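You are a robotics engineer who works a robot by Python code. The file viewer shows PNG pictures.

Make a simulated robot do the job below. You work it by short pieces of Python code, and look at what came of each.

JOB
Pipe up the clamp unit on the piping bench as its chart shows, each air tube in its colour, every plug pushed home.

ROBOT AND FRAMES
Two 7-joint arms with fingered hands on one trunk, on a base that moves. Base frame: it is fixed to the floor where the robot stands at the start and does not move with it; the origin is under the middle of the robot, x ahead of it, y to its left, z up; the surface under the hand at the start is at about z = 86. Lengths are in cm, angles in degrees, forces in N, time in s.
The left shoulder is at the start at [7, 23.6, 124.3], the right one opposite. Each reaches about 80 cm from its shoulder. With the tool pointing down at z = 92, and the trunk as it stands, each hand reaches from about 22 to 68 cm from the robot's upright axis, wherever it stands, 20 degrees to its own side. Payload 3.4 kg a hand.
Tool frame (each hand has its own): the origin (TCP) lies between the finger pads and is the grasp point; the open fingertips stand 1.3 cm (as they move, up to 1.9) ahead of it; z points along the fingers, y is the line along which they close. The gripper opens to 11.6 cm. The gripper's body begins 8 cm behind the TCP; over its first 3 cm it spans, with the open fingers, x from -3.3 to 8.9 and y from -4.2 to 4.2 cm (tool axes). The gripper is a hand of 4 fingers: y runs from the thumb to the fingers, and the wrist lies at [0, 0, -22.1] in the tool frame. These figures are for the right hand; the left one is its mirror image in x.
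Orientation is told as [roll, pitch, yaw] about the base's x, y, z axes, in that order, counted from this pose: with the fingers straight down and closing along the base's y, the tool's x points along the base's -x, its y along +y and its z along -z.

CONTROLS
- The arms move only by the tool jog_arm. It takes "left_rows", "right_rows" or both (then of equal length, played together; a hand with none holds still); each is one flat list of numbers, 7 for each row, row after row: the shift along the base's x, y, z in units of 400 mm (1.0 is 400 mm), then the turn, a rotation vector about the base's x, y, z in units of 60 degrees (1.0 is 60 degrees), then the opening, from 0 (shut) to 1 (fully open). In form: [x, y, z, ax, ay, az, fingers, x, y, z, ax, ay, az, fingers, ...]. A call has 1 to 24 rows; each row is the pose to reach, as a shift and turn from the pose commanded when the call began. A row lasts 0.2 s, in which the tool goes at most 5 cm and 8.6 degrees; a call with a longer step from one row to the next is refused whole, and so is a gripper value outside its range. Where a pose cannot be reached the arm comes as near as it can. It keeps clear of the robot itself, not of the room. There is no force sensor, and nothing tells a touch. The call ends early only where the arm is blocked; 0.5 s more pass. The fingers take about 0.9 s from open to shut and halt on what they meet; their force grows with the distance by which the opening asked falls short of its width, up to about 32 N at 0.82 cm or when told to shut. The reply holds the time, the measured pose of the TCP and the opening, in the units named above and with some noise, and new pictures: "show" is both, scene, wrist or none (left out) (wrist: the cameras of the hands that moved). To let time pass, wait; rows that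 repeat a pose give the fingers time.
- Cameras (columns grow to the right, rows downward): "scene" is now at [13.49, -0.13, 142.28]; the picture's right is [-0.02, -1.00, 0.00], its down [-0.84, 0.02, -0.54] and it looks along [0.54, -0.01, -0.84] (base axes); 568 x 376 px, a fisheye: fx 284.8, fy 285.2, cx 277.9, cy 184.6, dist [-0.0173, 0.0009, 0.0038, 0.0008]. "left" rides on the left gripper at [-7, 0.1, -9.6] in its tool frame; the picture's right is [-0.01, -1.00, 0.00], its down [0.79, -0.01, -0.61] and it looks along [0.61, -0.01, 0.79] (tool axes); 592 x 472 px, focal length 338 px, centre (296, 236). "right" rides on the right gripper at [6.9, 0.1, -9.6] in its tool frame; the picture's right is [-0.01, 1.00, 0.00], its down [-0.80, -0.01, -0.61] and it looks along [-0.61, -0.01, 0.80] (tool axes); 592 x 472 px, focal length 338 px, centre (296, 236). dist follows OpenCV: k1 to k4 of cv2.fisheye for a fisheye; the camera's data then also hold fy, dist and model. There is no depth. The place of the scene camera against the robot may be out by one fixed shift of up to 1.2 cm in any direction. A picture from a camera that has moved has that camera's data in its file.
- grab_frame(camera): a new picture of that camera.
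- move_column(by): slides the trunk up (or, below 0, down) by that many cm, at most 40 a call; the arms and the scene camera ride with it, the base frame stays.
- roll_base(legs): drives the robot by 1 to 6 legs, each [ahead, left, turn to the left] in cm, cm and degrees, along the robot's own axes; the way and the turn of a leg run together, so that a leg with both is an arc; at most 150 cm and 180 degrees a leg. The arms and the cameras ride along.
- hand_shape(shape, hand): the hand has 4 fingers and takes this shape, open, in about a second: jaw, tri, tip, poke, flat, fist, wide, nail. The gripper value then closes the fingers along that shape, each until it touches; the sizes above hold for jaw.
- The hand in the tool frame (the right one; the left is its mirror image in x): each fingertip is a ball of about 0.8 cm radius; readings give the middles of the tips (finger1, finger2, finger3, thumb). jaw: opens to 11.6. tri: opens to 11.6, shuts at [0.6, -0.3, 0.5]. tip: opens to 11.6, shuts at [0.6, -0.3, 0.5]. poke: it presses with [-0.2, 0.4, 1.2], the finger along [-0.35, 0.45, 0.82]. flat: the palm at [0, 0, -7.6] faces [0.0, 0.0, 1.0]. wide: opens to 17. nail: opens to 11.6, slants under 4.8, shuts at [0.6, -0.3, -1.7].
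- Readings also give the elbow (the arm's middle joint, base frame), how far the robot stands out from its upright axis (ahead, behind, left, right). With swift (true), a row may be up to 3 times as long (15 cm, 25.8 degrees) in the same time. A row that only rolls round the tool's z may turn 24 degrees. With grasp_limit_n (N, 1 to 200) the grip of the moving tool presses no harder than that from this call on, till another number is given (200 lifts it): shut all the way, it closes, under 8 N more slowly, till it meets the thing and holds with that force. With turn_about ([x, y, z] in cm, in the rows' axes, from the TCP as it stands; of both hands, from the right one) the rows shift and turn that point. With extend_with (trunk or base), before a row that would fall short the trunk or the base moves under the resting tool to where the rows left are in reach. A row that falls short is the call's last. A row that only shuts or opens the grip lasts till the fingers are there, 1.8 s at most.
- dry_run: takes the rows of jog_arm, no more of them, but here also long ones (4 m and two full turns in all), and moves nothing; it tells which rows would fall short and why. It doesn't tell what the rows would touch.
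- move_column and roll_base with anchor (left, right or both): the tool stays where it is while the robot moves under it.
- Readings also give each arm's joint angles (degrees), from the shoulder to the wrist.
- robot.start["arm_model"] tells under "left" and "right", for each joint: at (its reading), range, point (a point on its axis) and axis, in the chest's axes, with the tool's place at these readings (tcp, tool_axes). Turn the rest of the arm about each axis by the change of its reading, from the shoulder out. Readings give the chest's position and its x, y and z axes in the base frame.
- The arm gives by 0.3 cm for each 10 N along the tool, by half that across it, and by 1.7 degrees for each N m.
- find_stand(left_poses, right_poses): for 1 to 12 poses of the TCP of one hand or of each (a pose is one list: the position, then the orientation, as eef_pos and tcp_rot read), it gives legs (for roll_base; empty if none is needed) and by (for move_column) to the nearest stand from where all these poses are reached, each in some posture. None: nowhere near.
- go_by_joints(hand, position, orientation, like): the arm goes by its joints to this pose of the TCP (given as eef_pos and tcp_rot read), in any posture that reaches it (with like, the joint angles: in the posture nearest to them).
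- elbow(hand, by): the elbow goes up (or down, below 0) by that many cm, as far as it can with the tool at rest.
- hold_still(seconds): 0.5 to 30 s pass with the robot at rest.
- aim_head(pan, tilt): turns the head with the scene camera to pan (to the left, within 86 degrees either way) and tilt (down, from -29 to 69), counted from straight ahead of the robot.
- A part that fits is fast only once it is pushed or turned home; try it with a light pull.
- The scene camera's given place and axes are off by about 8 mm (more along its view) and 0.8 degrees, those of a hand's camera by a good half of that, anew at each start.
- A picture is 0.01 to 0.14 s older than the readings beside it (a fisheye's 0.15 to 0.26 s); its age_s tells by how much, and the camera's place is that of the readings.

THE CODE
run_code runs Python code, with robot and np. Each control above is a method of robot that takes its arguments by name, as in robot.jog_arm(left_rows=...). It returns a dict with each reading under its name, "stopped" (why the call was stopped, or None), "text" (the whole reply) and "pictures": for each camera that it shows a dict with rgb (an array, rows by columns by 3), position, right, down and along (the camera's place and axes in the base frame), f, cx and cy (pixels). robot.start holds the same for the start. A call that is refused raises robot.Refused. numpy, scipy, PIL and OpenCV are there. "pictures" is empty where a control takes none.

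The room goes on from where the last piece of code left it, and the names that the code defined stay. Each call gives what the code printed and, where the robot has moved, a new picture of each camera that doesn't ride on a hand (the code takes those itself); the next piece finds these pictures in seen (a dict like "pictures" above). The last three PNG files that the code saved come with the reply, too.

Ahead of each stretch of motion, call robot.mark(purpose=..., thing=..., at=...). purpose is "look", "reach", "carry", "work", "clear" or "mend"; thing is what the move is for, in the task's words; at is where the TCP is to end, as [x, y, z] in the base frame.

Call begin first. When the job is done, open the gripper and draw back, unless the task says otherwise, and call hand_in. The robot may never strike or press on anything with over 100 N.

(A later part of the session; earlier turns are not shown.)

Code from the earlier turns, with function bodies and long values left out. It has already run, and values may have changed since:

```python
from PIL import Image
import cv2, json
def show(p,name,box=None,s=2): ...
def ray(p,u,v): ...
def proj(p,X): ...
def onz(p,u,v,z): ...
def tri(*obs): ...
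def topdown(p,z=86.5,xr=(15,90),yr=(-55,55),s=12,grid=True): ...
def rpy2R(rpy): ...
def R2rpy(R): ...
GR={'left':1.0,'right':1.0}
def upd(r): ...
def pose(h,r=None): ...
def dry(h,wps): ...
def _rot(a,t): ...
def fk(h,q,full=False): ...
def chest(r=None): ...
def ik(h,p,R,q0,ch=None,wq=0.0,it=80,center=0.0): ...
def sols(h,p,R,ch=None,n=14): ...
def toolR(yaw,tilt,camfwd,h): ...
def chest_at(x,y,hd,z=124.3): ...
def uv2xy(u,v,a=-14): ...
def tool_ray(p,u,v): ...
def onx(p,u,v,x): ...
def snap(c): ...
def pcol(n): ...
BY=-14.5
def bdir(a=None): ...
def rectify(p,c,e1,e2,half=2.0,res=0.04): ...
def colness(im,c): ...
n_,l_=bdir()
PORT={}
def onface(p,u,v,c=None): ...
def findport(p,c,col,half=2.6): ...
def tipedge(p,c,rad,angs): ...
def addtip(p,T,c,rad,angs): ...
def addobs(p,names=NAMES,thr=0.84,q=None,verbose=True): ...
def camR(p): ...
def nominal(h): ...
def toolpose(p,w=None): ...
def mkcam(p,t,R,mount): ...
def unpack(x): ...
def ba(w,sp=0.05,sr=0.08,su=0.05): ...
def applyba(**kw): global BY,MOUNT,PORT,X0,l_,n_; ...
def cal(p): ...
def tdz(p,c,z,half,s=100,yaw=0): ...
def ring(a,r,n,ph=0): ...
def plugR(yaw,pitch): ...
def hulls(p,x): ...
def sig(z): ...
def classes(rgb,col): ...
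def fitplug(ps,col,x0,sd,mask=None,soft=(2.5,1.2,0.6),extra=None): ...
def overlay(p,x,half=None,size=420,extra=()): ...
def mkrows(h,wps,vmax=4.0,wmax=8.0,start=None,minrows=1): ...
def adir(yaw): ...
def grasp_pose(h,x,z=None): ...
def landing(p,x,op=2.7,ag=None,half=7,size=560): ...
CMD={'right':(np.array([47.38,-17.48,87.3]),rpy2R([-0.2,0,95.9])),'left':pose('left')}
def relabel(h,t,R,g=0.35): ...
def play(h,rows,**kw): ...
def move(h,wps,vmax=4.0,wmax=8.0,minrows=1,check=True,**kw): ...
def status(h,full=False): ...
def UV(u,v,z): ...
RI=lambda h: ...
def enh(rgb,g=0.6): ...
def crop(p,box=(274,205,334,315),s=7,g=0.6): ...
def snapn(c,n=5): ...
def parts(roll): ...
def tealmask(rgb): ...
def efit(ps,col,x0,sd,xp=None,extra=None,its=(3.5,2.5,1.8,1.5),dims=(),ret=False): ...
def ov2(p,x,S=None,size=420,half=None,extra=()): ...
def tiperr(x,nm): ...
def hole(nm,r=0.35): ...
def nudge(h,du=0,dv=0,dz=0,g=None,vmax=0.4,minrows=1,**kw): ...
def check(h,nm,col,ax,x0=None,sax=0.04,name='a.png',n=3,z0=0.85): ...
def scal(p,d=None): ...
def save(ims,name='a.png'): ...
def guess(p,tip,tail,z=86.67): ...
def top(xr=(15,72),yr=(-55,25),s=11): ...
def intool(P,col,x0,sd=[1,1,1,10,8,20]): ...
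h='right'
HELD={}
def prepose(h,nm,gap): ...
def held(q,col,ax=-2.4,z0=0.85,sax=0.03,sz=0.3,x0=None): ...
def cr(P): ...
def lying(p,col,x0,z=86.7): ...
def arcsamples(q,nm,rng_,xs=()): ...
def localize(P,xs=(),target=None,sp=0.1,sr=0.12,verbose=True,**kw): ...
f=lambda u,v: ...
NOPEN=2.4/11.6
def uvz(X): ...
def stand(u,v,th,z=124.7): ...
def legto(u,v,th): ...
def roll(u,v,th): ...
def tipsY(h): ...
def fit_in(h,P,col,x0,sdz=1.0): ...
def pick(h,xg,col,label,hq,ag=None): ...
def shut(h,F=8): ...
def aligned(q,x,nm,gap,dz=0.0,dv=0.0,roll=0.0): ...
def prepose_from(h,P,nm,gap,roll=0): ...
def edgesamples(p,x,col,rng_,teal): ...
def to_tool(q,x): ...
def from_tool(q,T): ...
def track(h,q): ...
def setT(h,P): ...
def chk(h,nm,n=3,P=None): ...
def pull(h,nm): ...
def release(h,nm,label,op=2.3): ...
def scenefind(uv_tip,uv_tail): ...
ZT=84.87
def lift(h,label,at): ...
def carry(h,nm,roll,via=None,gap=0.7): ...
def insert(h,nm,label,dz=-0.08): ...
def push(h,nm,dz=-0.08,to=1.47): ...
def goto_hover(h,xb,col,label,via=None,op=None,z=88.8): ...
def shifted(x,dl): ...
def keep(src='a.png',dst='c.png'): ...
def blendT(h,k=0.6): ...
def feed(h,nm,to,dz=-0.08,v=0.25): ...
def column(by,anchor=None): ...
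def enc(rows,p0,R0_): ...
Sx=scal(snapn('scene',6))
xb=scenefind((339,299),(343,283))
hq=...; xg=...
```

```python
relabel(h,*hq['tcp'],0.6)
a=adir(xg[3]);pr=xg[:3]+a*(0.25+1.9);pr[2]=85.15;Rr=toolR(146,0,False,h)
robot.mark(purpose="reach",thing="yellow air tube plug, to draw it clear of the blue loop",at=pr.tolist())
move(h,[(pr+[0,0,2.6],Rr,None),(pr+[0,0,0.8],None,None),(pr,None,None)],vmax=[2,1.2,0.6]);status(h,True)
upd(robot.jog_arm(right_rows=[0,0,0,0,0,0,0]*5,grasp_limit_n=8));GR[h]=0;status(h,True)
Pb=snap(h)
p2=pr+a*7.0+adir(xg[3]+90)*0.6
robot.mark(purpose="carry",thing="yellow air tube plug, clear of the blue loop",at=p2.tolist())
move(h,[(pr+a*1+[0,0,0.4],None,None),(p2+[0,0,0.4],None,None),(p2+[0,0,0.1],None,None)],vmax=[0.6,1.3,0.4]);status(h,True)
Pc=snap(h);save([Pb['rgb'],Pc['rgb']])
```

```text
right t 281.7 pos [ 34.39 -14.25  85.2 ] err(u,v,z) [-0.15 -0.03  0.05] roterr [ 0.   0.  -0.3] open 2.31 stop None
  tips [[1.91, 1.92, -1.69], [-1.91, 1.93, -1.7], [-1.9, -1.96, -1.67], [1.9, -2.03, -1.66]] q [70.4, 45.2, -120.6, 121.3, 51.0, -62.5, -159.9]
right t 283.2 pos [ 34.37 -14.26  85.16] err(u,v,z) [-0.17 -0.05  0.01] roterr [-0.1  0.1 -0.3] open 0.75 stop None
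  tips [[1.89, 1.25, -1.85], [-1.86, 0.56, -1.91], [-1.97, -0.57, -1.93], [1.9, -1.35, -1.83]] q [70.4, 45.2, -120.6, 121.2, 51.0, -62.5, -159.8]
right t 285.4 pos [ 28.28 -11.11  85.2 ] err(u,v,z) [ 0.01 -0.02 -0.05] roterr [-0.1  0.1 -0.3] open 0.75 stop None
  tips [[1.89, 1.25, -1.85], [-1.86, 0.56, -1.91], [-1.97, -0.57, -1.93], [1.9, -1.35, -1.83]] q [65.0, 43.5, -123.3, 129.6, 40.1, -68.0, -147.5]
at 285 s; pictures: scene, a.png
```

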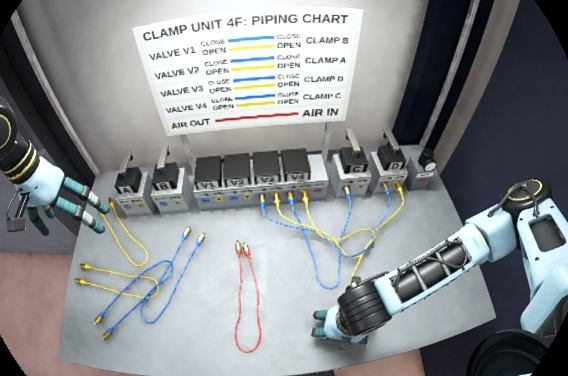

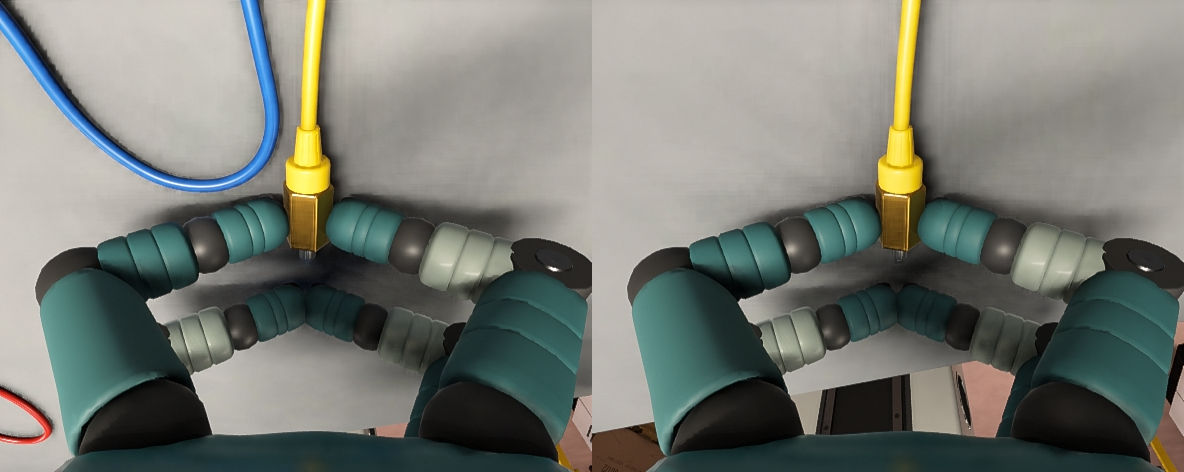

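```python
c=CMD[h][0];xb=np.r_[(c+adir(146)*(-2.15))[:2],86.7,146,0,xg[5]]
p,R=grasp_pose(h,xb,87.2);robot.mark(purpose="reach",thing="yellow air tube, other plug",at=grasp_pose(h,xb,ZT)[0].tolist())
move(h,[(c,None,NOPEN)],minrows=3,check=False)
move(h,[(c+[0,0,1.5],None,None),(p,R,None)],vmax=[1.2,1.6]);status(h)
H=snapn(h,2);hq=cal(H);xg,S=lying(hq,'y',xb)
save([landing(hq,xg,2.4,-0.5,size=420),ov2(hq,xg,S),cv2.resize(H['rgb'],(527,420))],'b.png')
```

```text
right t 288.6 pos [ 32.09 -13.56  87.29] err(u,v,z) [0.02 0.08 0.09] roterr [ 0.1  0.1 -0.3] open 2.39 stop None
lying [ 30.56 -12.49  86.62 149.52   0.23  22.05] 143 38.1
at 289 s; pictures: scene, b.png
```

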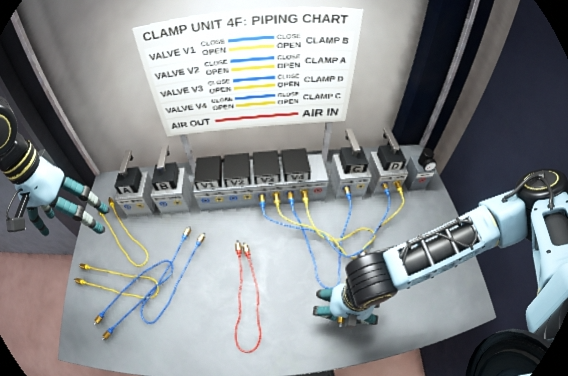

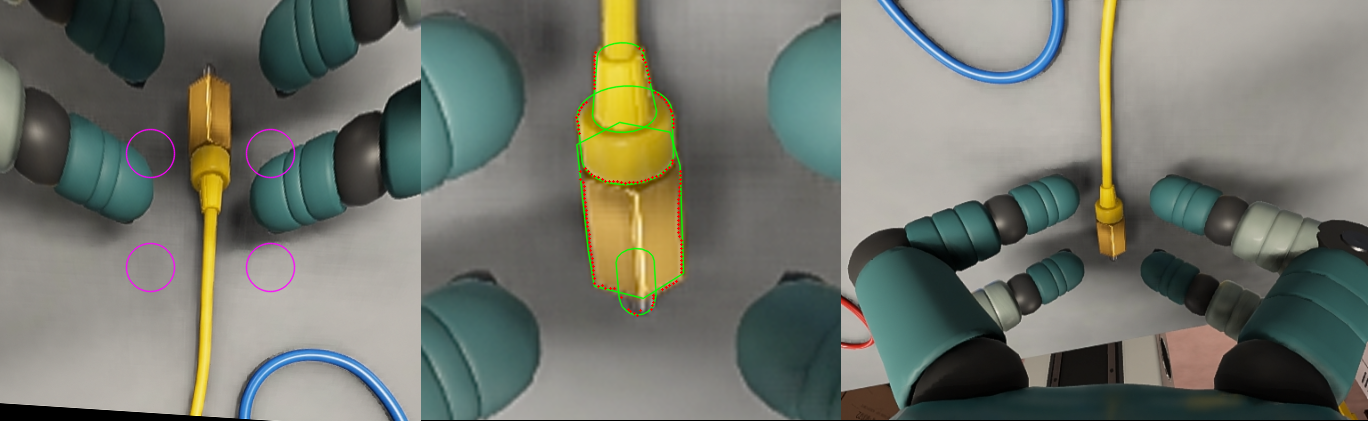

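```python
AG=-0.55
if pick(h,xg,'y','yellow air tube, other plug',hq):
    d=lift(h,'yellow air tube plug to clamp C OPEN',PORT['Co']-n_*3.3);keep()
    if d<0.33:
        carry(h,'Co',5,via=[(UV(39,-5,95),toolR(BY+110,0,False,h),None),(UV(48,-12,97),toolR(BY+40,0,False,h),None)])
        Sx=scal(snapn('scene',6));Image.fromarray(topdown(Sx,86.6,(28,68),(-45,2),14)).save('b.png')
```

```text
right t 290.1 pos [ 32.55 -13.82  85.12] err(u,v,z) [-0.09 -0.12  0.25] roterr [-0.1 -0.1 -0.2] open 2.44 stop None
  landed: plug in tool [-2.34  0.12 -1.59] roll -29 tips [ 1.96  1.99 -1.8 ]
  shut: plug in tool [-2.28 -0.02 -1.68] roll 26 tips [ 1.26  0.68 -1.82] open 0.24
held: tool [-2.31 -0.04 -1.61] dyaw -1.9 dpitch -0.8 roll 32 n 102 cost 25.4
  lifted: tips [ 1.26  0.68 -1.82] d 0.20
right t 303.6 pos [ 53.59 -30.45  89.34] err(u,v,z) [-0.09 -0.06 -0.08] roterr [0.1 0.  0.2] open 0.19 stop None
  in hand [-2.31 -0.03 -1.61] moved [0.   0.01 0.01] yaw -0.9 pitch -2.0 (was -1.9 -0.8) droll 1 n 95 cost 20.7
loc {'Co': 64} shift uvz [ 0.16  0.04 -0.02] rms 0.3
  tip-port u,v,z,yaw,pitch [-0.68  0.01 -0.18  1.35 -1.21] rigid [-0.68 -0.04 -0.14]  true-cmd [ 0.02 -0.06 -0.1 ]
at 304 s; pictures: scene, c.png, a.png, b.png
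```

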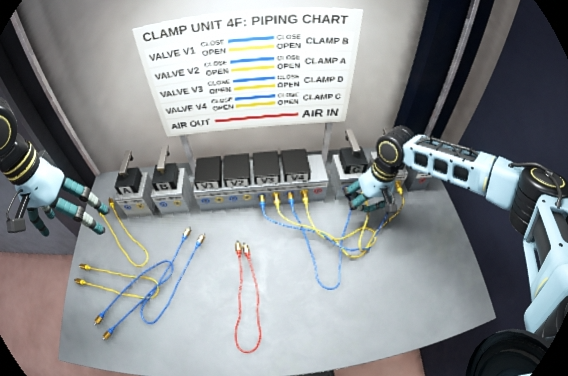

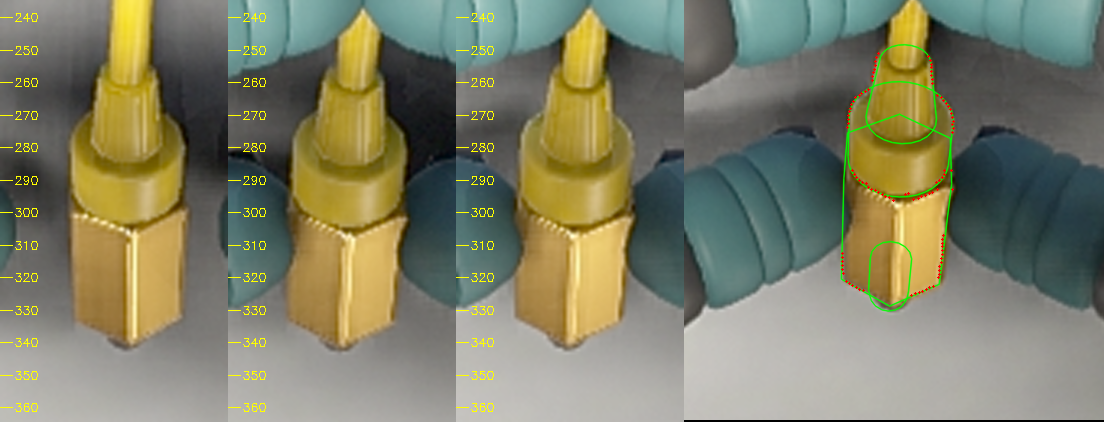

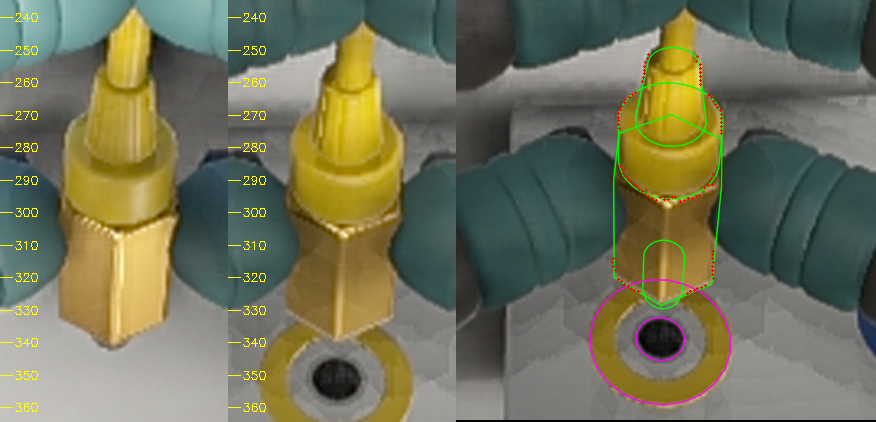

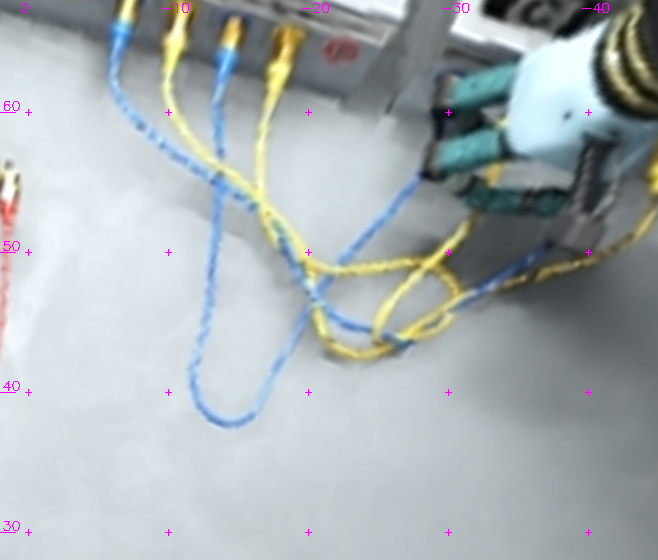

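```python
ok=insert(h,'Co','yellow air tube plug into clamp C OPEN')
```

```text
right t 304.9 pos [ 54.7  -30.71  89.31] err(u,v,z) [-0.01 -0.1  -0.14] roterr [ 0.  0. -0.] open 0.19 stop None
  in hand [-2.31 -0.03 -1.61] moved [ 0.    0.01 -0.  ] yaw -0.6 pitch -2.7 (was -1.3 -1.5) droll 0 n 97 cost 26.0
loc {'IN': 30, 'Co': 43} shift uvz [ 0.04  0.02 -0.06] rms 0.26
  tip-port u,v,z,yaw,pitch [ 0.29  0.02 -0.11  0.6  -1.11] rigid [ 0.29 -0.01 -0.08]  true-cmd [-0.04 -0.06 -0.1 ]
right t 307.0 pos [ 55.5  -30.81  89.48] err(u,v,z) [-0.37  0.02  0.03] roterr [-0.2 -0.1  0.1] open 0.16 stop None
  in hand [-2.31 -0.01 -1.51] moved [0.   0.03 0.1 ] yaw -0.1 pitch -3.8 (was -1.3 -1.5) droll 3 n 94 cost 22.5
loc {'IN': 26, 'Co': 15} shift uvz [ 0.07 -0.04 -0.05] rms 0.43
  tip-port u,v,z,yaw,pitch [ 1.15  0.1  -0.19  1.21 -1.96] rigid [ 1.16  0.01 -0.02]  true-cmd [-0.33 -0.02 -0.05]
  in hand [-2.31 -0.01 -1.58] moved [-0.    0.02  0.03] yaw -0.2 pitch -3.8 (was -1.3 -1.5) droll 5 n 94 cost 22.2
loc {'IN': 26, 'Co': 15} shift uvz [-0.02 -0.04 -0.02] rms 0.25
  tip-port u,v,z,yaw,pitch [ 1.09  0.07 -0.15  1.11 -1.98] rigid [ 1.09 -0.   -0.05]  true-cmd [ 0.17 -0.03 -0.08]
  pull test True
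at 308 s; pictures: scene, a.png
```

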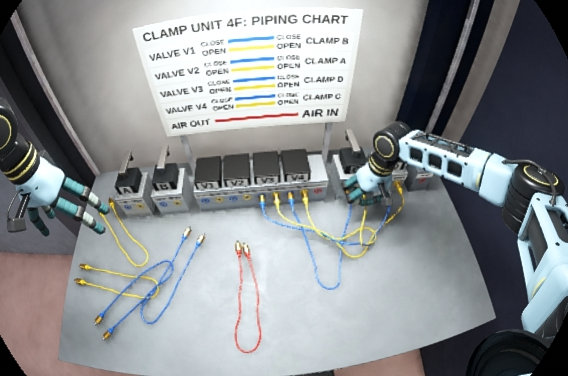

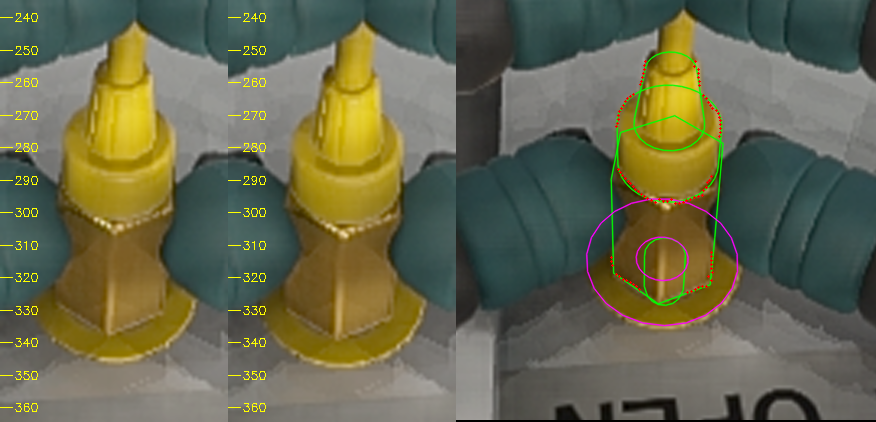

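```python
move(h,release(h,'Co','yellow air tube plug in clamp C OPEN'),vmax=1.3)
p=np.array([43.5,2.6,90.0]);R=toolR(-6,0,False,h)
robot.mark(purpose="reach",thing="red air tube, to part its plugs",at=[42.5,2.6,85.3])
move(h,[(UV(55,-12,96),RI(h),None),(p+[0,0,4]-l_*3,R,None),(p,R,None)],vmax=[3,4,2.5]);status(h,True)
H=snapn(h,2);hq=localize(H)
save([topdown(hq,86.4,(32,60),(-5,11),22),cv2.resize(H['rgb'],(773,616))])
```

```text
right t 313.5 pos [43.42  2.53 90.01] err(u,v,z) [-0.06 -0.09  0.01] roterr [-0.2  0.3  0.2] open 2.32 stop None
  tips [[1.92, 1.83, -1.71], [-1.87, 2.0, -1.67], [-1.89, -2.02, -1.83], [1.95, -1.99, -1.69]] q [65.9, 11.3, -102.0, 98.1, 63.7, -78.0, -6.1]
no ports
at 313 s; pictures: scene, a.png
```

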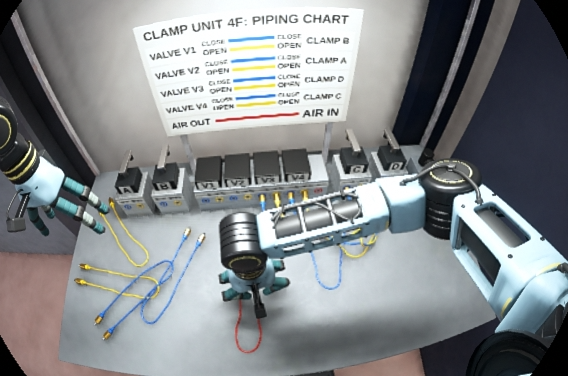

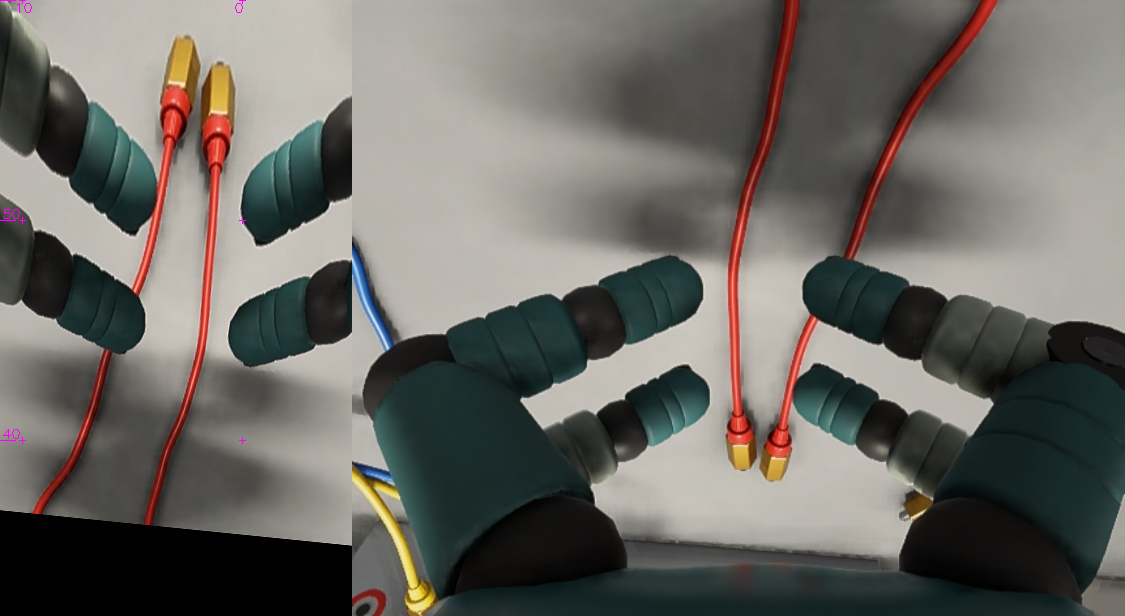

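```python
relabel(h,*hq['tcp'],0.6)
p=np.array([46.1,1.1,85.3]);R=toolR(-5,0,False,h)
robot.mark(purpose="work",thing="red air tube, parting its plugs",at=[46.0,-3.0,85.3])
move(h,[(p+[0,0,2.2],R,None),(p,None,None),(np.array([45.9,-3.1,85.3]),toolR(-13,0,False,h),None),(np.array([46.0,-2.6,86.0]),None,None),(np.array([50.5,-4.0,89.3]),None,None)],vmax=[2,0.9,1.0,0.8,2]);status(h)
H=snapn(h,2);hq=localize(H)
save([topdown(hq,86.4,(40,62),(-10,8),22),cv2.resize(H['rgb'],(607,484))])
```

```text
right t 316.7 pos [50.66 -3.97 89.3 ] err(u,v,z) [0.15 0.07 0.  ] roterr [-0.  -0.1  0.1] open 2.32 stop None
no ports
at 317 s; pictures: scene, a.png
```

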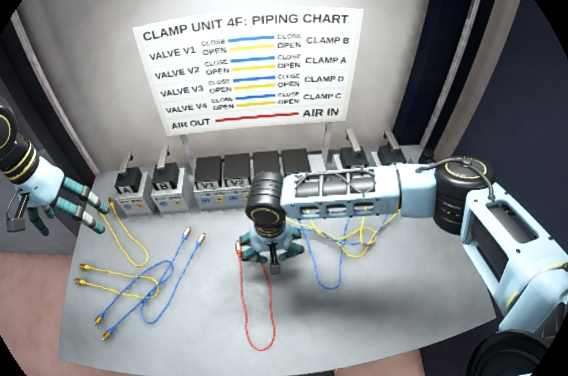

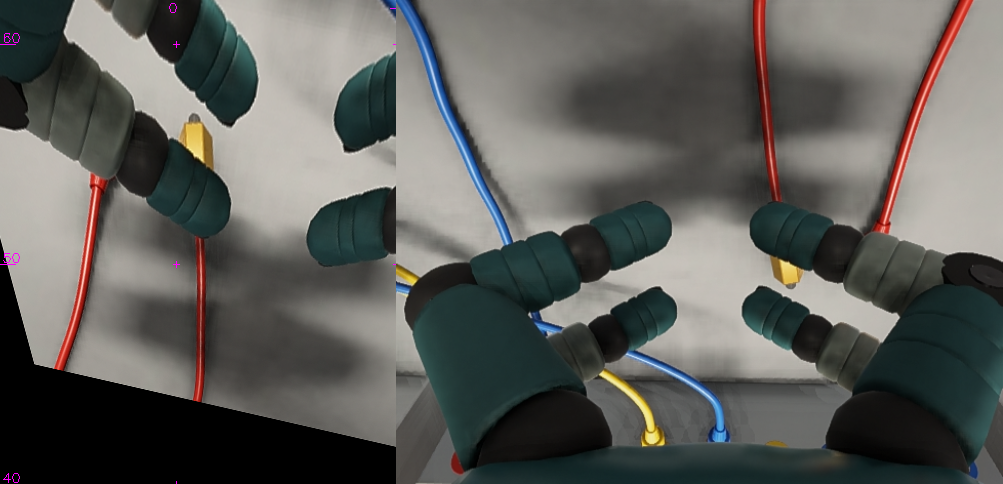

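```python
import inspect
S=snapn('scene',4);save([cv2.resize(S['rgb'],None,fx=2.4,fy=2.4,interpolation=cv2.INTER_CUBIC)],'a.png')
save([topdown(scal(S),86.6,(15,95),(-58,62),11)],'b.png')
H=snapn('right',2);L=snapn('left',2);save([H['rgb'],L['rgb']],'c.png')
status('right',True);status('left',True)
```

```text
right t 316.7 pos [50.66 -3.97 89.3 ] err(u,v,z) [0.15 0.07 0.  ] roterr [-0.  -0.1  0.1] open 2.32 stop None
  tips [[1.92, 1.83, -1.71], [-1.87, 2.0, -1.67], [-1.89, -2.02, -1.83], [1.95, -1.99, -1.69]] q [67.5, 16.7, -99.0, 87.3, 68.3, -74.2, -15.7]
left t 316.7 pos [ 55.16  30.27 114.92] err(u,v,z) [ 0.14  0.09 -0.02] roterr [-0.1 -0.  -0. ] open 11.61 stop None
  tips [[-1.93, 6.56, 0.48], [1.87, 6.53, 0.5], [1.92, -6.54, 0.53], [-1.86, -6.63, 0.4]] q [115.1, 82.7, -105.1, 123.2, 98.0, -96.3, -49.4]
at 317 s; pictures: a.png, b.png, c.png
```

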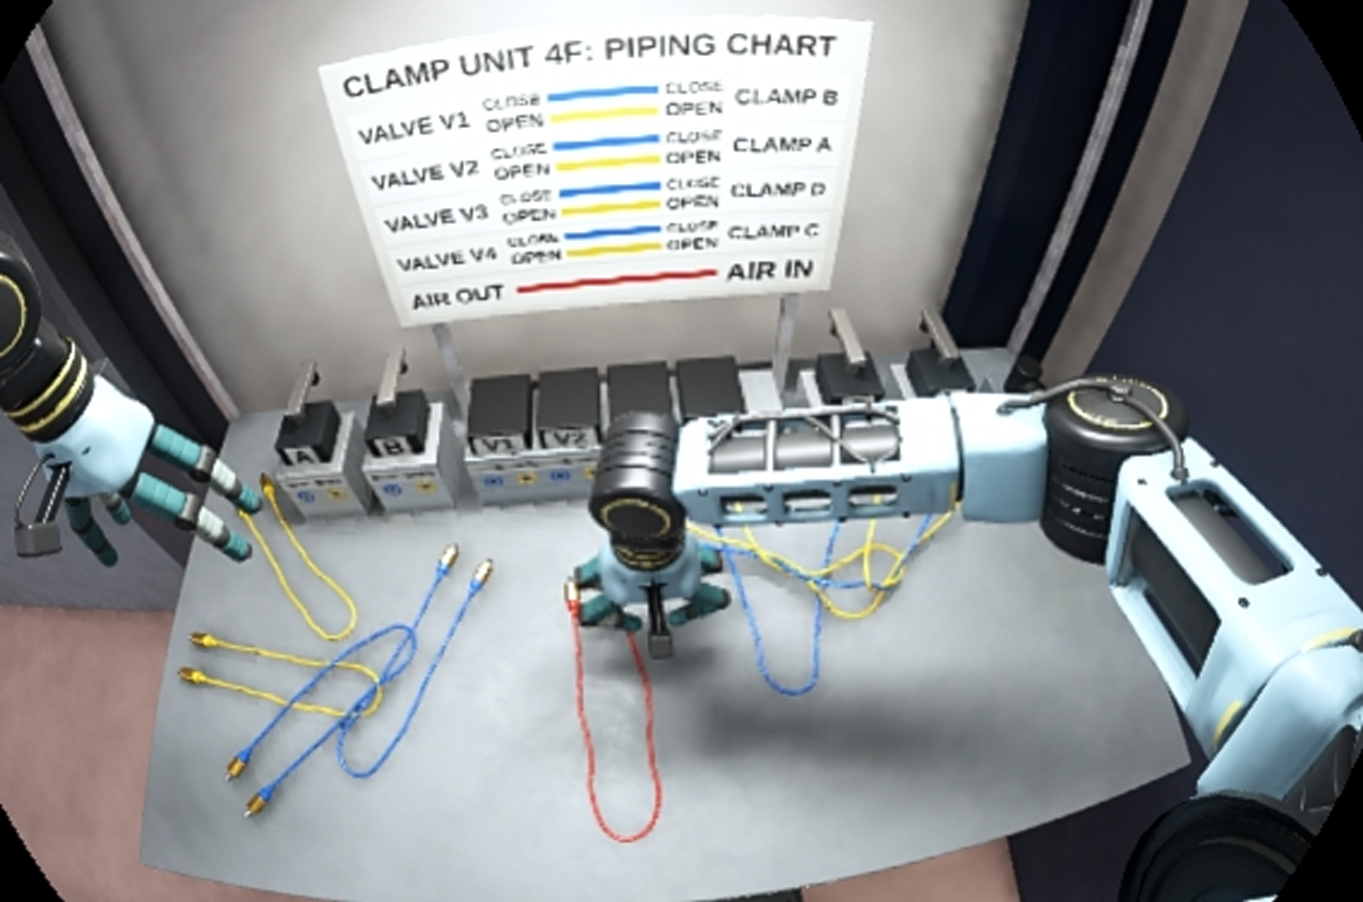

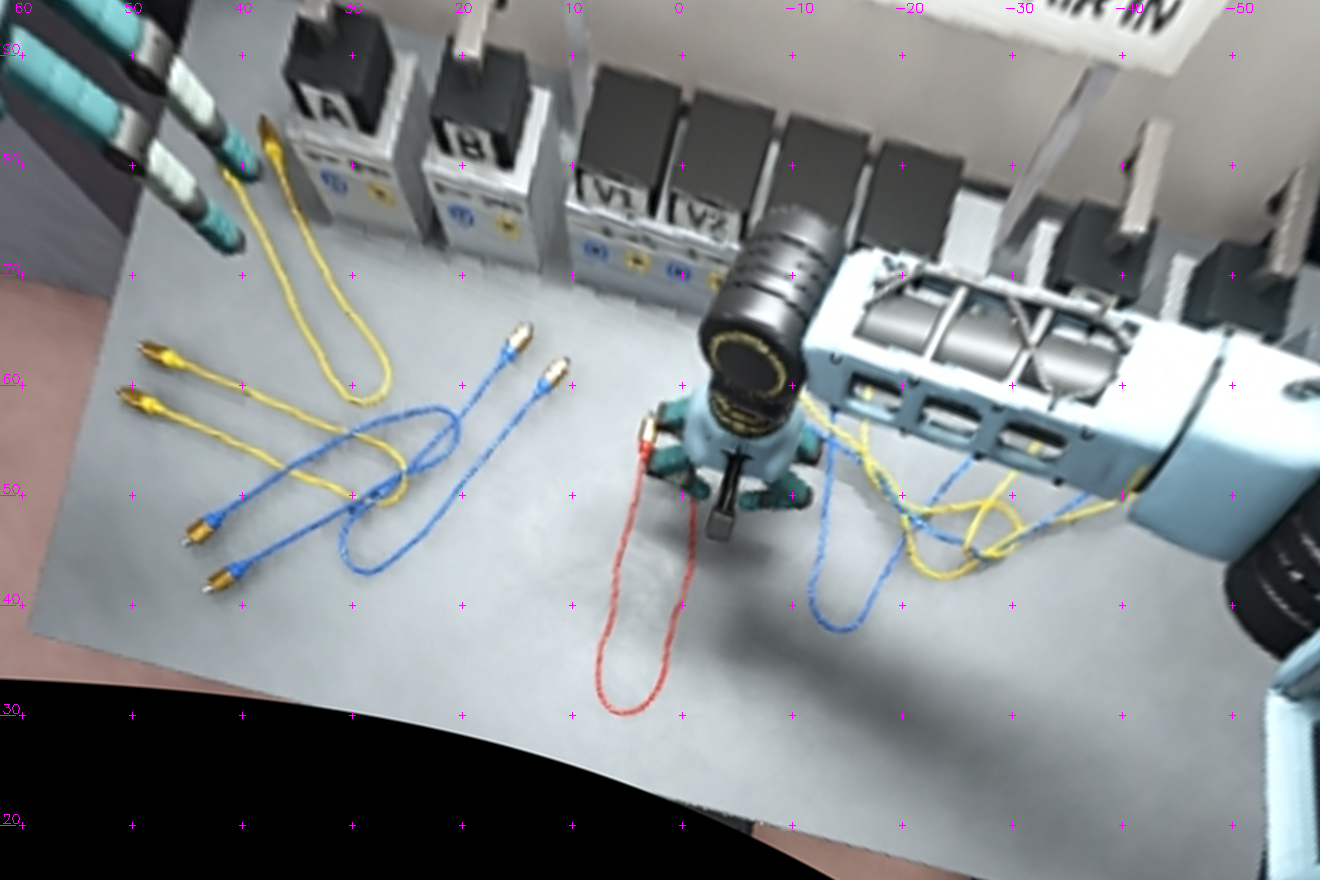

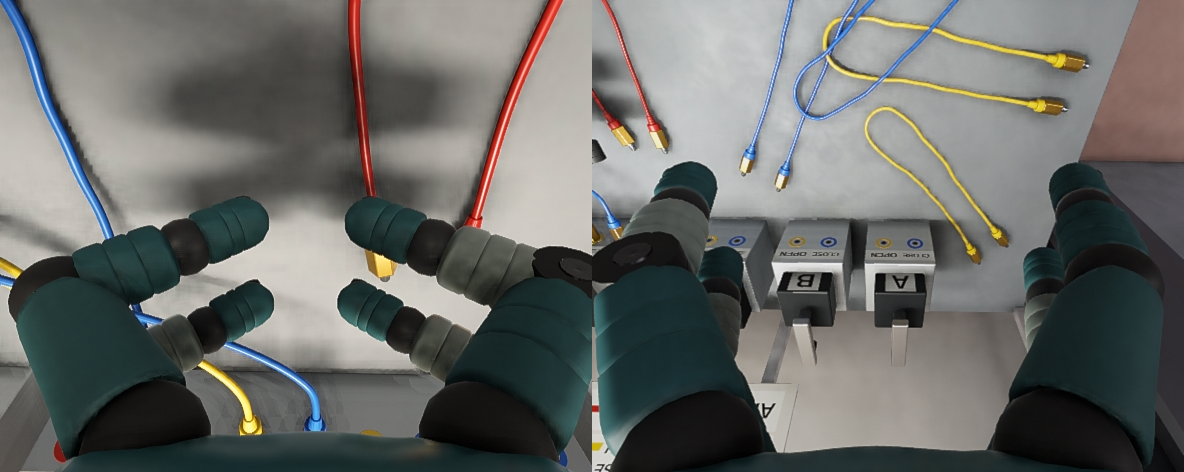

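```python
h='right';col='r';label='red air tube plug for AIR OUT'
lq=cal(L);xb,S_=lying(lq,'r',np.array([54.6,-0.9,86.7,4,0,0.]));print(xb)
def hover_low(h,xb,col,label,op=None,z=88.8,via=None,vm=2):
    p,R=grasp_pose(h,xb,z);robot.mark(purpose="reach",thing=label,at=grasp_pose(h,xb,ZT)[0].tolist())
    via=via or [];move(h,via+[(p,R,op)],vmax=[4]*len(via)+[vm]);status(h)
    H=snapn(h,2);hq=cal(H);xg,S=lying(hq,col,xb)
    save([landing(hq,xg,GR[h]*11.6,-0.5,size=420),ov2(hq,xg,S),cv2.resize(H['rgb'],(527,420))],'b.png');return hq,xg
save([ov2(lq,xb,S_)],'a.png')
hq,xg=hover_low(h,np.array([54.6,-0.9,86.7,4,0,0.]),col,label)
```

```text
lying [54.47 -0.97 86.69  0.52 -0.47 -3.48] 69 20.0
[54.47 -0.97 86.69  0.52 -0.47 -3.48]
right t 318.0 pos [52.24 -1.09 88.66] err(u,v,z) [ 0.09  0.   -0.14] roterr [ 0.   0.  -0.1] open 2.32 stop None
lying [54.42 -0.91 86.68  2.83 -1.34  0.37] 146 23.4
at 318 s; pictures: scene, a.png, b.png
```

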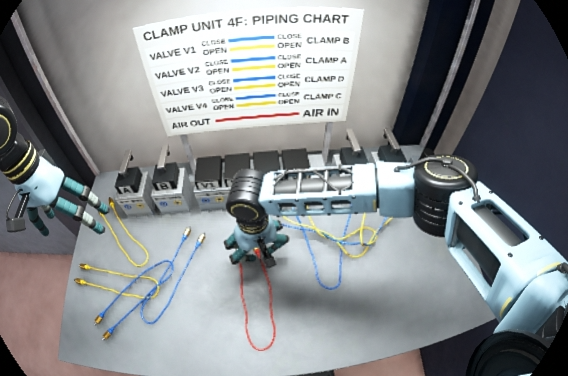

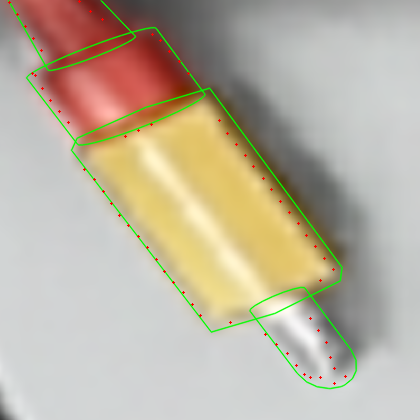

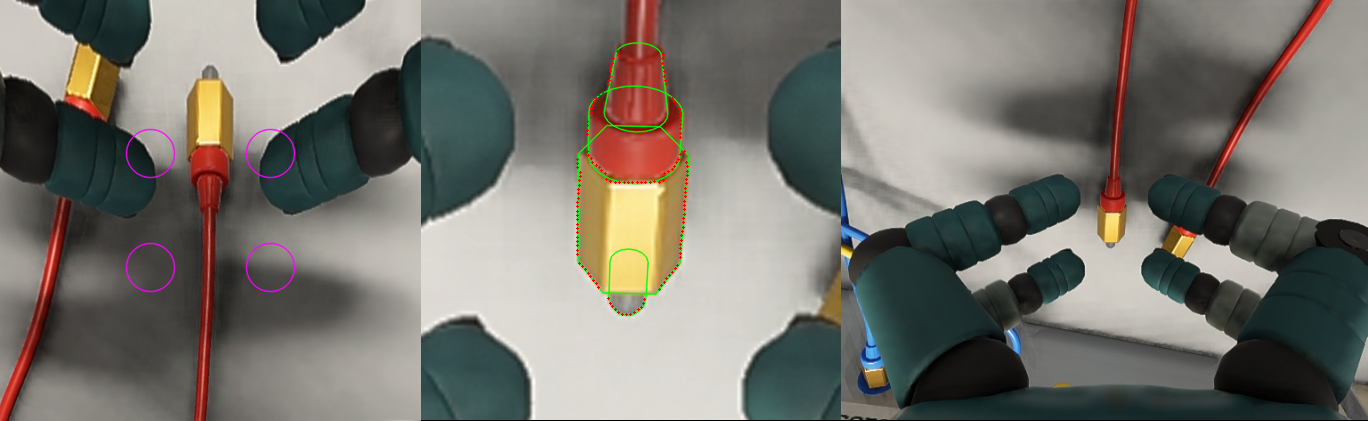

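```python
nm='OUT'
if pick(h,xg,col,label,hq): d=lift(h,label,PORT[nm]-n_*3.3)
```

```text
right t 319.5 pos [51.9  -1.02 84.98] err(u,v,z) [-0.07 -0.    0.11] roterr [0.  0.  0.3] open 2.36 stop None
  landed: plug in tool [-2.55 -0.15 -1.55] roll 0 tips [ 1.94  1.9  -1.8 ]
  shut: plug in tool [-2.39 -0.04 -1.68] roll 0 tips [ 1.27  0.71 -1.84] open 0.22
held: tool [-2.47 -0.03 -1.59] dyaw -1.7 dpitch -1.6 roll 1 n 104 cost 21.0
  lifted: tips [ 1.27  0.71 -1.84] d 0.25
at 323 s; pictures: scene, a.png
```

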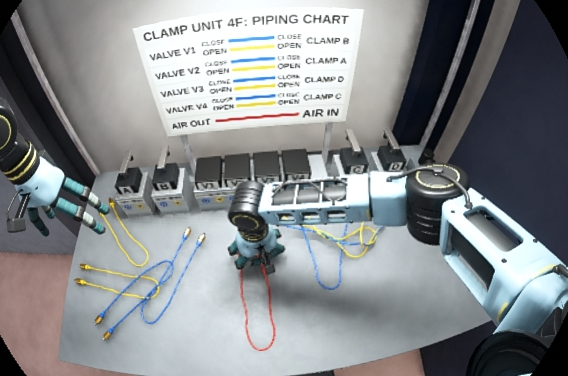

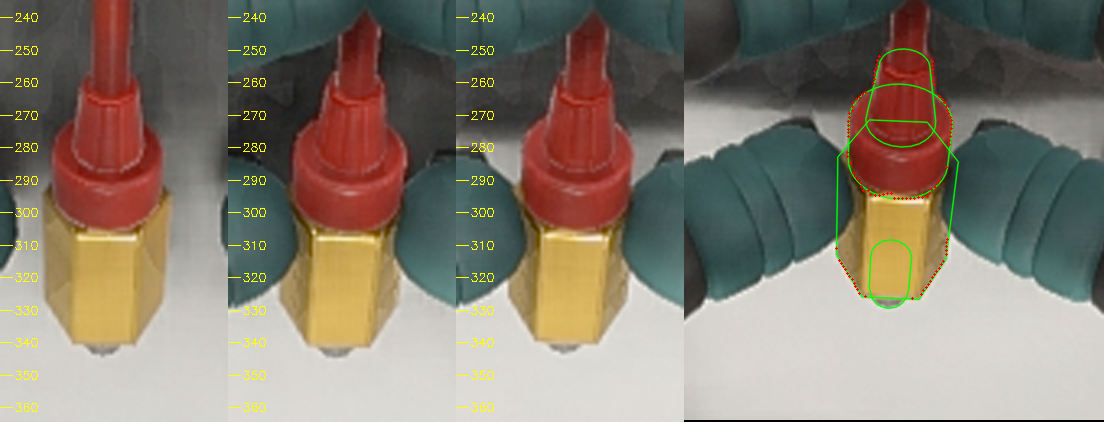

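```python
print(uvz(CMD[h][0]))
carry(h,nm,0,via=[(UV(47,4,92),None,None),(UV(46,-14,92.5),RI(h),None),(UV(50,-30,92.3),None,None)])
save([cv2.resize(HELD[h]['P']['rgb'],None,fx=1.5,fy=1.5)],'b.png')
```

```text
[50.53 12.2  86.07]
right t 327.9 pos [ 48.46 -49.47  89.43] err(u,v,z) [-0.09 -0.14  0.02] roterr [0.1 0.  0.1] open 0.07 stop None
  in hand [-2.47 -0.01 -1.55] moved [0.   0.02 0.03] yaw -1.2 pitch -2.9 (was -1.7 -1.6) droll -0 n 87 cost 12.7
no ports
  tip-port u,v,z,yaw,pitch [-0.82 -0.1  -0.05  0.65 -1.36] rigid [-0.82 -0.14  0.02]  true-cmd [-0.13 -0.14  0.06]
at 328 s; pictures: scene, a.png, b.png
```

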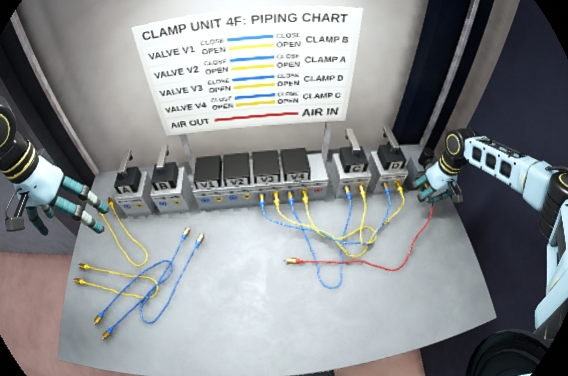

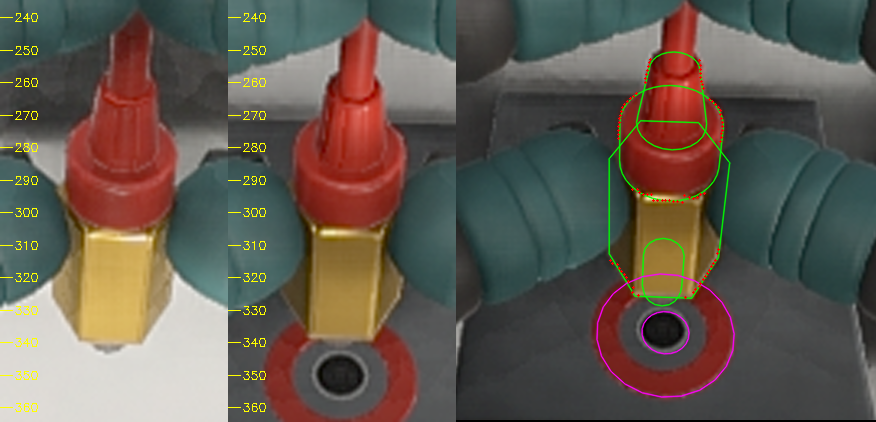

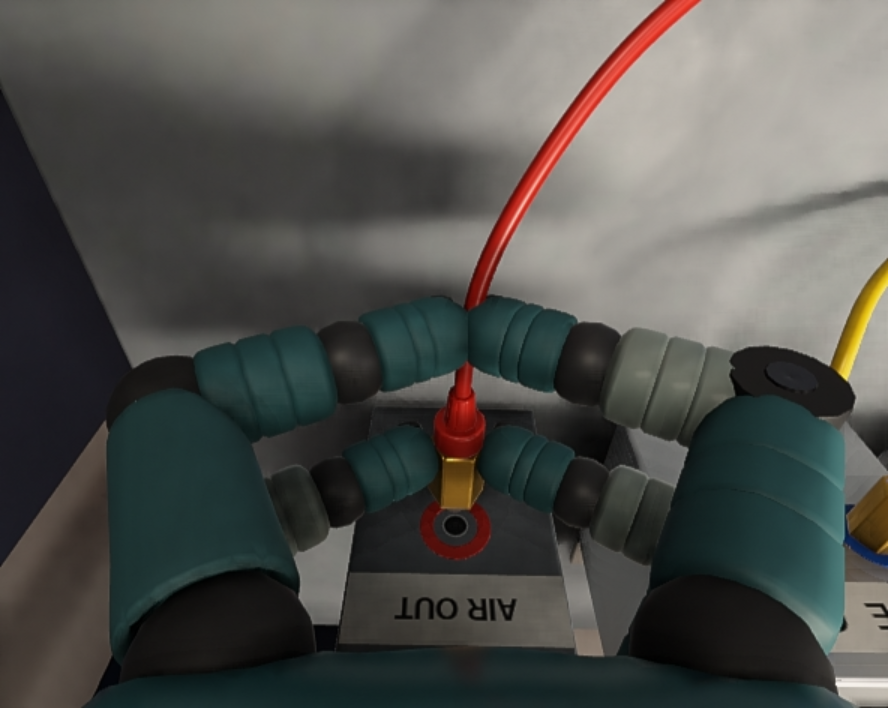

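```python
P=HELD[h]['P'];q=cal(P);c=proj(q,PORT['OUT']);print(c);print(P['rgb'][int(c[1])+2,int(c[0])-30:int(c[0])+30:2])
```

```text
[304.04 350.8 ]
[[34 35 36]
 [30 31 31]
 [42 39 40]
 [59 18 16]
 [82 16 12]
 [83 15 11]
 [83 16 12]
 [67 20 17]
 [41 37 37]
 [37 38 39]
 [34 35 35]
 [55 54 54]
 [ 4  3  3]
 [ 9  9  9]
 [ 9  9  9]
 [10  9  9]
 [10 10  9]
 [10 10 10]
 [29 29 28]
 [37 36 36]
 [40 40 41]
 [44 41 42]
 [58 18 17]
 [90 18 14]
 [93 17 12]
 [93 16 11]
 [84 27 24]
 [49 43 43]
 [43 44 45]
 [44 45 45]]
at 328 s; pictures: none, as the robot has not moved
```

```python
src=inspect.getsource(arcsamples).replace("o.max()<45","o.max()<(22 if nm=='OUT' else 45)")
exec(src,globals())
chk(h,nm);
```

```text
in hand [-2.47 -0.01 -1.55] moved [0.   0.02 0.03] yaw -1.1 pitch -3.0 (was -1.7 -1.6) droll 0 n 86 cost 12.7
loc {'OUT': 58} shift uvz [ 0.15  0.05 -0.06] rms 0.31
  tip-port u,v,z,yaw,pitch [-0.67 -0.04 -0.12  0.71 -1.45] rigid [-0.67 -0.09 -0.04]  true-cmd [ 0.03 -0.09 -0.  ]
at 328 s; pictures: a.png
```

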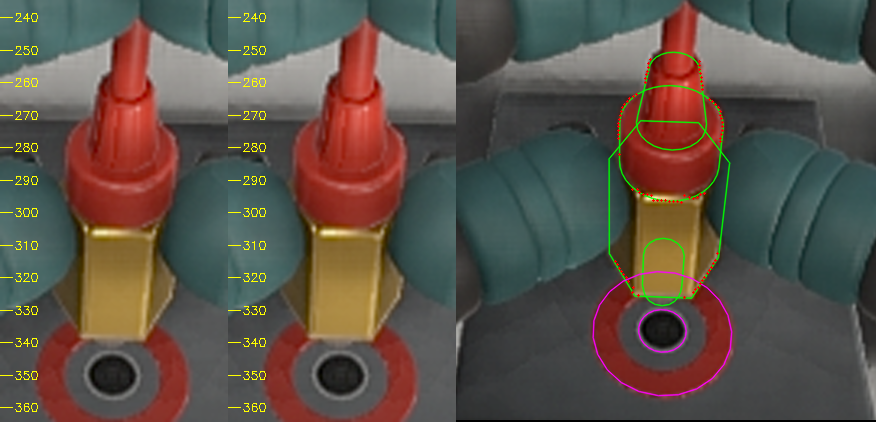

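```python
ok=insert(h,nm,label);print(ok)
```

```text
right t 329.2 pos [ 49.46 -49.63  89.26] err(u,v,z) [-0.13 -0.13 -0.09] roterr [-0.1 -0.  -0.1] open 0.06 stop None
  in hand [-2.47 -0.03 -1.56] moved [-0.   -0.01  0.01] yaw -1.9 pitch -2.9 (was -1.4 -2.4) droll 0 n 89 cost 12.5
loc {'OUT': 41} shift uvz [0.11 0.04 0.03] rms 0.33
  tip-port u,v,z,yaw,pitch [ 0.24  0.02 -0.11 -0.78 -0.37] rigid [ 0.24  0.05 -0.09]  true-cmd [-0.08 -0.03 -0.02]
right t 331.3 pos [ 50.51 -49.76  89.3 ] err(u,v,z) [-0.27  0.02 -0.06] roterr [-0.3 -0.2 -0.1] open 0.06 stop None
  in hand [-2.46 -0.01 -1.5 ] moved [0.   0.   0.07] yaw -1.6 pitch -3.5 (was -1.4 -2.4) droll -1 n 79 cost 15.0
no ports
  tip-port u,v,z,yaw,pitch [ 1.16 -0.   -0.1  -0.52 -0.79] rigid [1.16 0.01 0.  ]  true-cmd [-0.35 -0.06  0.05]
  in hand [-2.47 -0.04 -1.54] moved [-0.   -0.02  0.02] yaw -2.2 pitch -3.6 (was -1.4 -2.4) droll -3 n 76 cost 12.4
no ports
  tip-port u,v,z,yaw,pitch [ 1.05 -0.03  0.01 -1.11 -0.92] rigid [1.04 0.02 0.08]  true-cmd [ 0.1  -0.05  0.13]
  pull test True
True
at 332 s; pictures: scene, a.png
```

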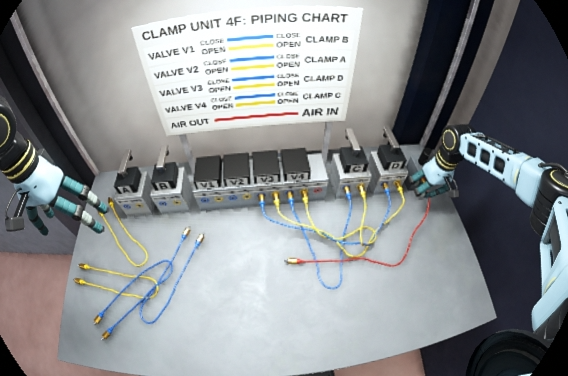

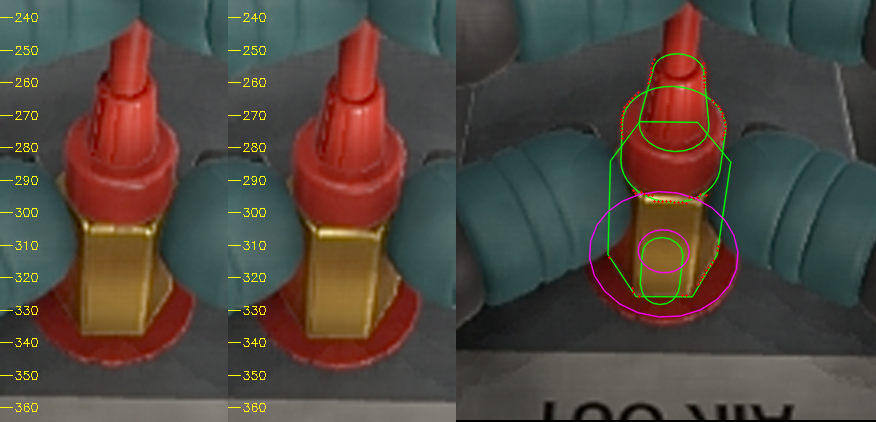

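```python
S=snapn('scene',4);save([topdown(scal(S),86.6,(30,70),(-50,15),18)],'a.png')
xb=scenefind((283,260),(302,262));print(xb,uvz(xb[:3]))
L=snapn('left',2);save([L['rgb']],'b.png')
```

```text
[47.63 -7.87 86.67 62.16  0.    0.  ] [48.07  4.49 86.67]
at 332 s; pictures: a.png, b.png
```

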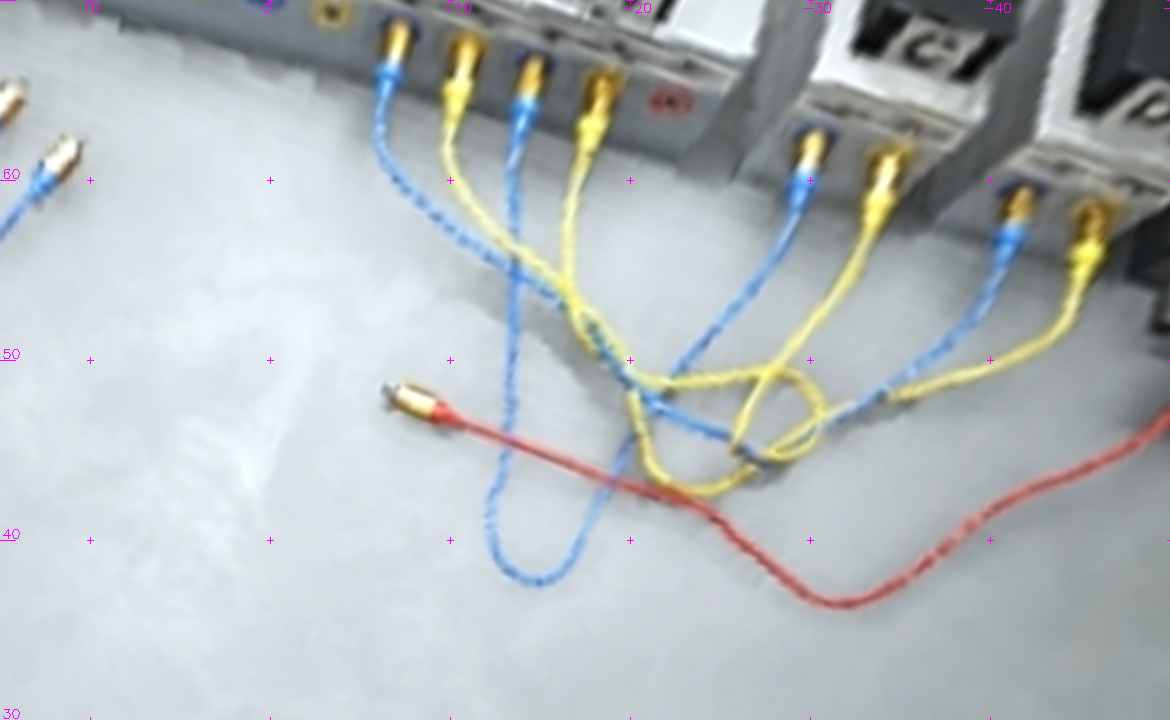

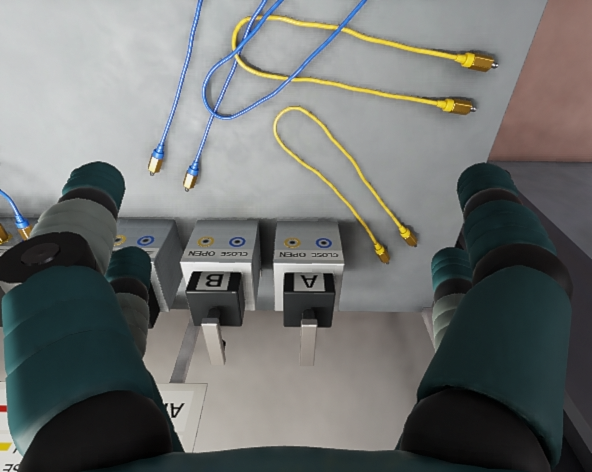

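```python
xb=np.array([47.7,-8.0,86.7,68,0,0.])
via=release(h,nm,label);label='red air tube plug for AIR IN'
via+=[(UV(55,-30,95),None,None),(UV(48,-12,95),toolR(35,0,False,h),None)]
hq,xg=goto_hover(h,xb,col,label,via=via,z=89.3)
```

```text
right t 338.5 pos [ 46.74 -10.31  89.36] err(u,v,z) [-0.03 -0.05  0.06] roterr [ 0.1  0.2 -0.3] open 2.31 stop None
lying [47.8  -8.08 86.65 65.94 -1.7  -9.15] 139 21.0
at 338 s; pictures: scene, b.png
```

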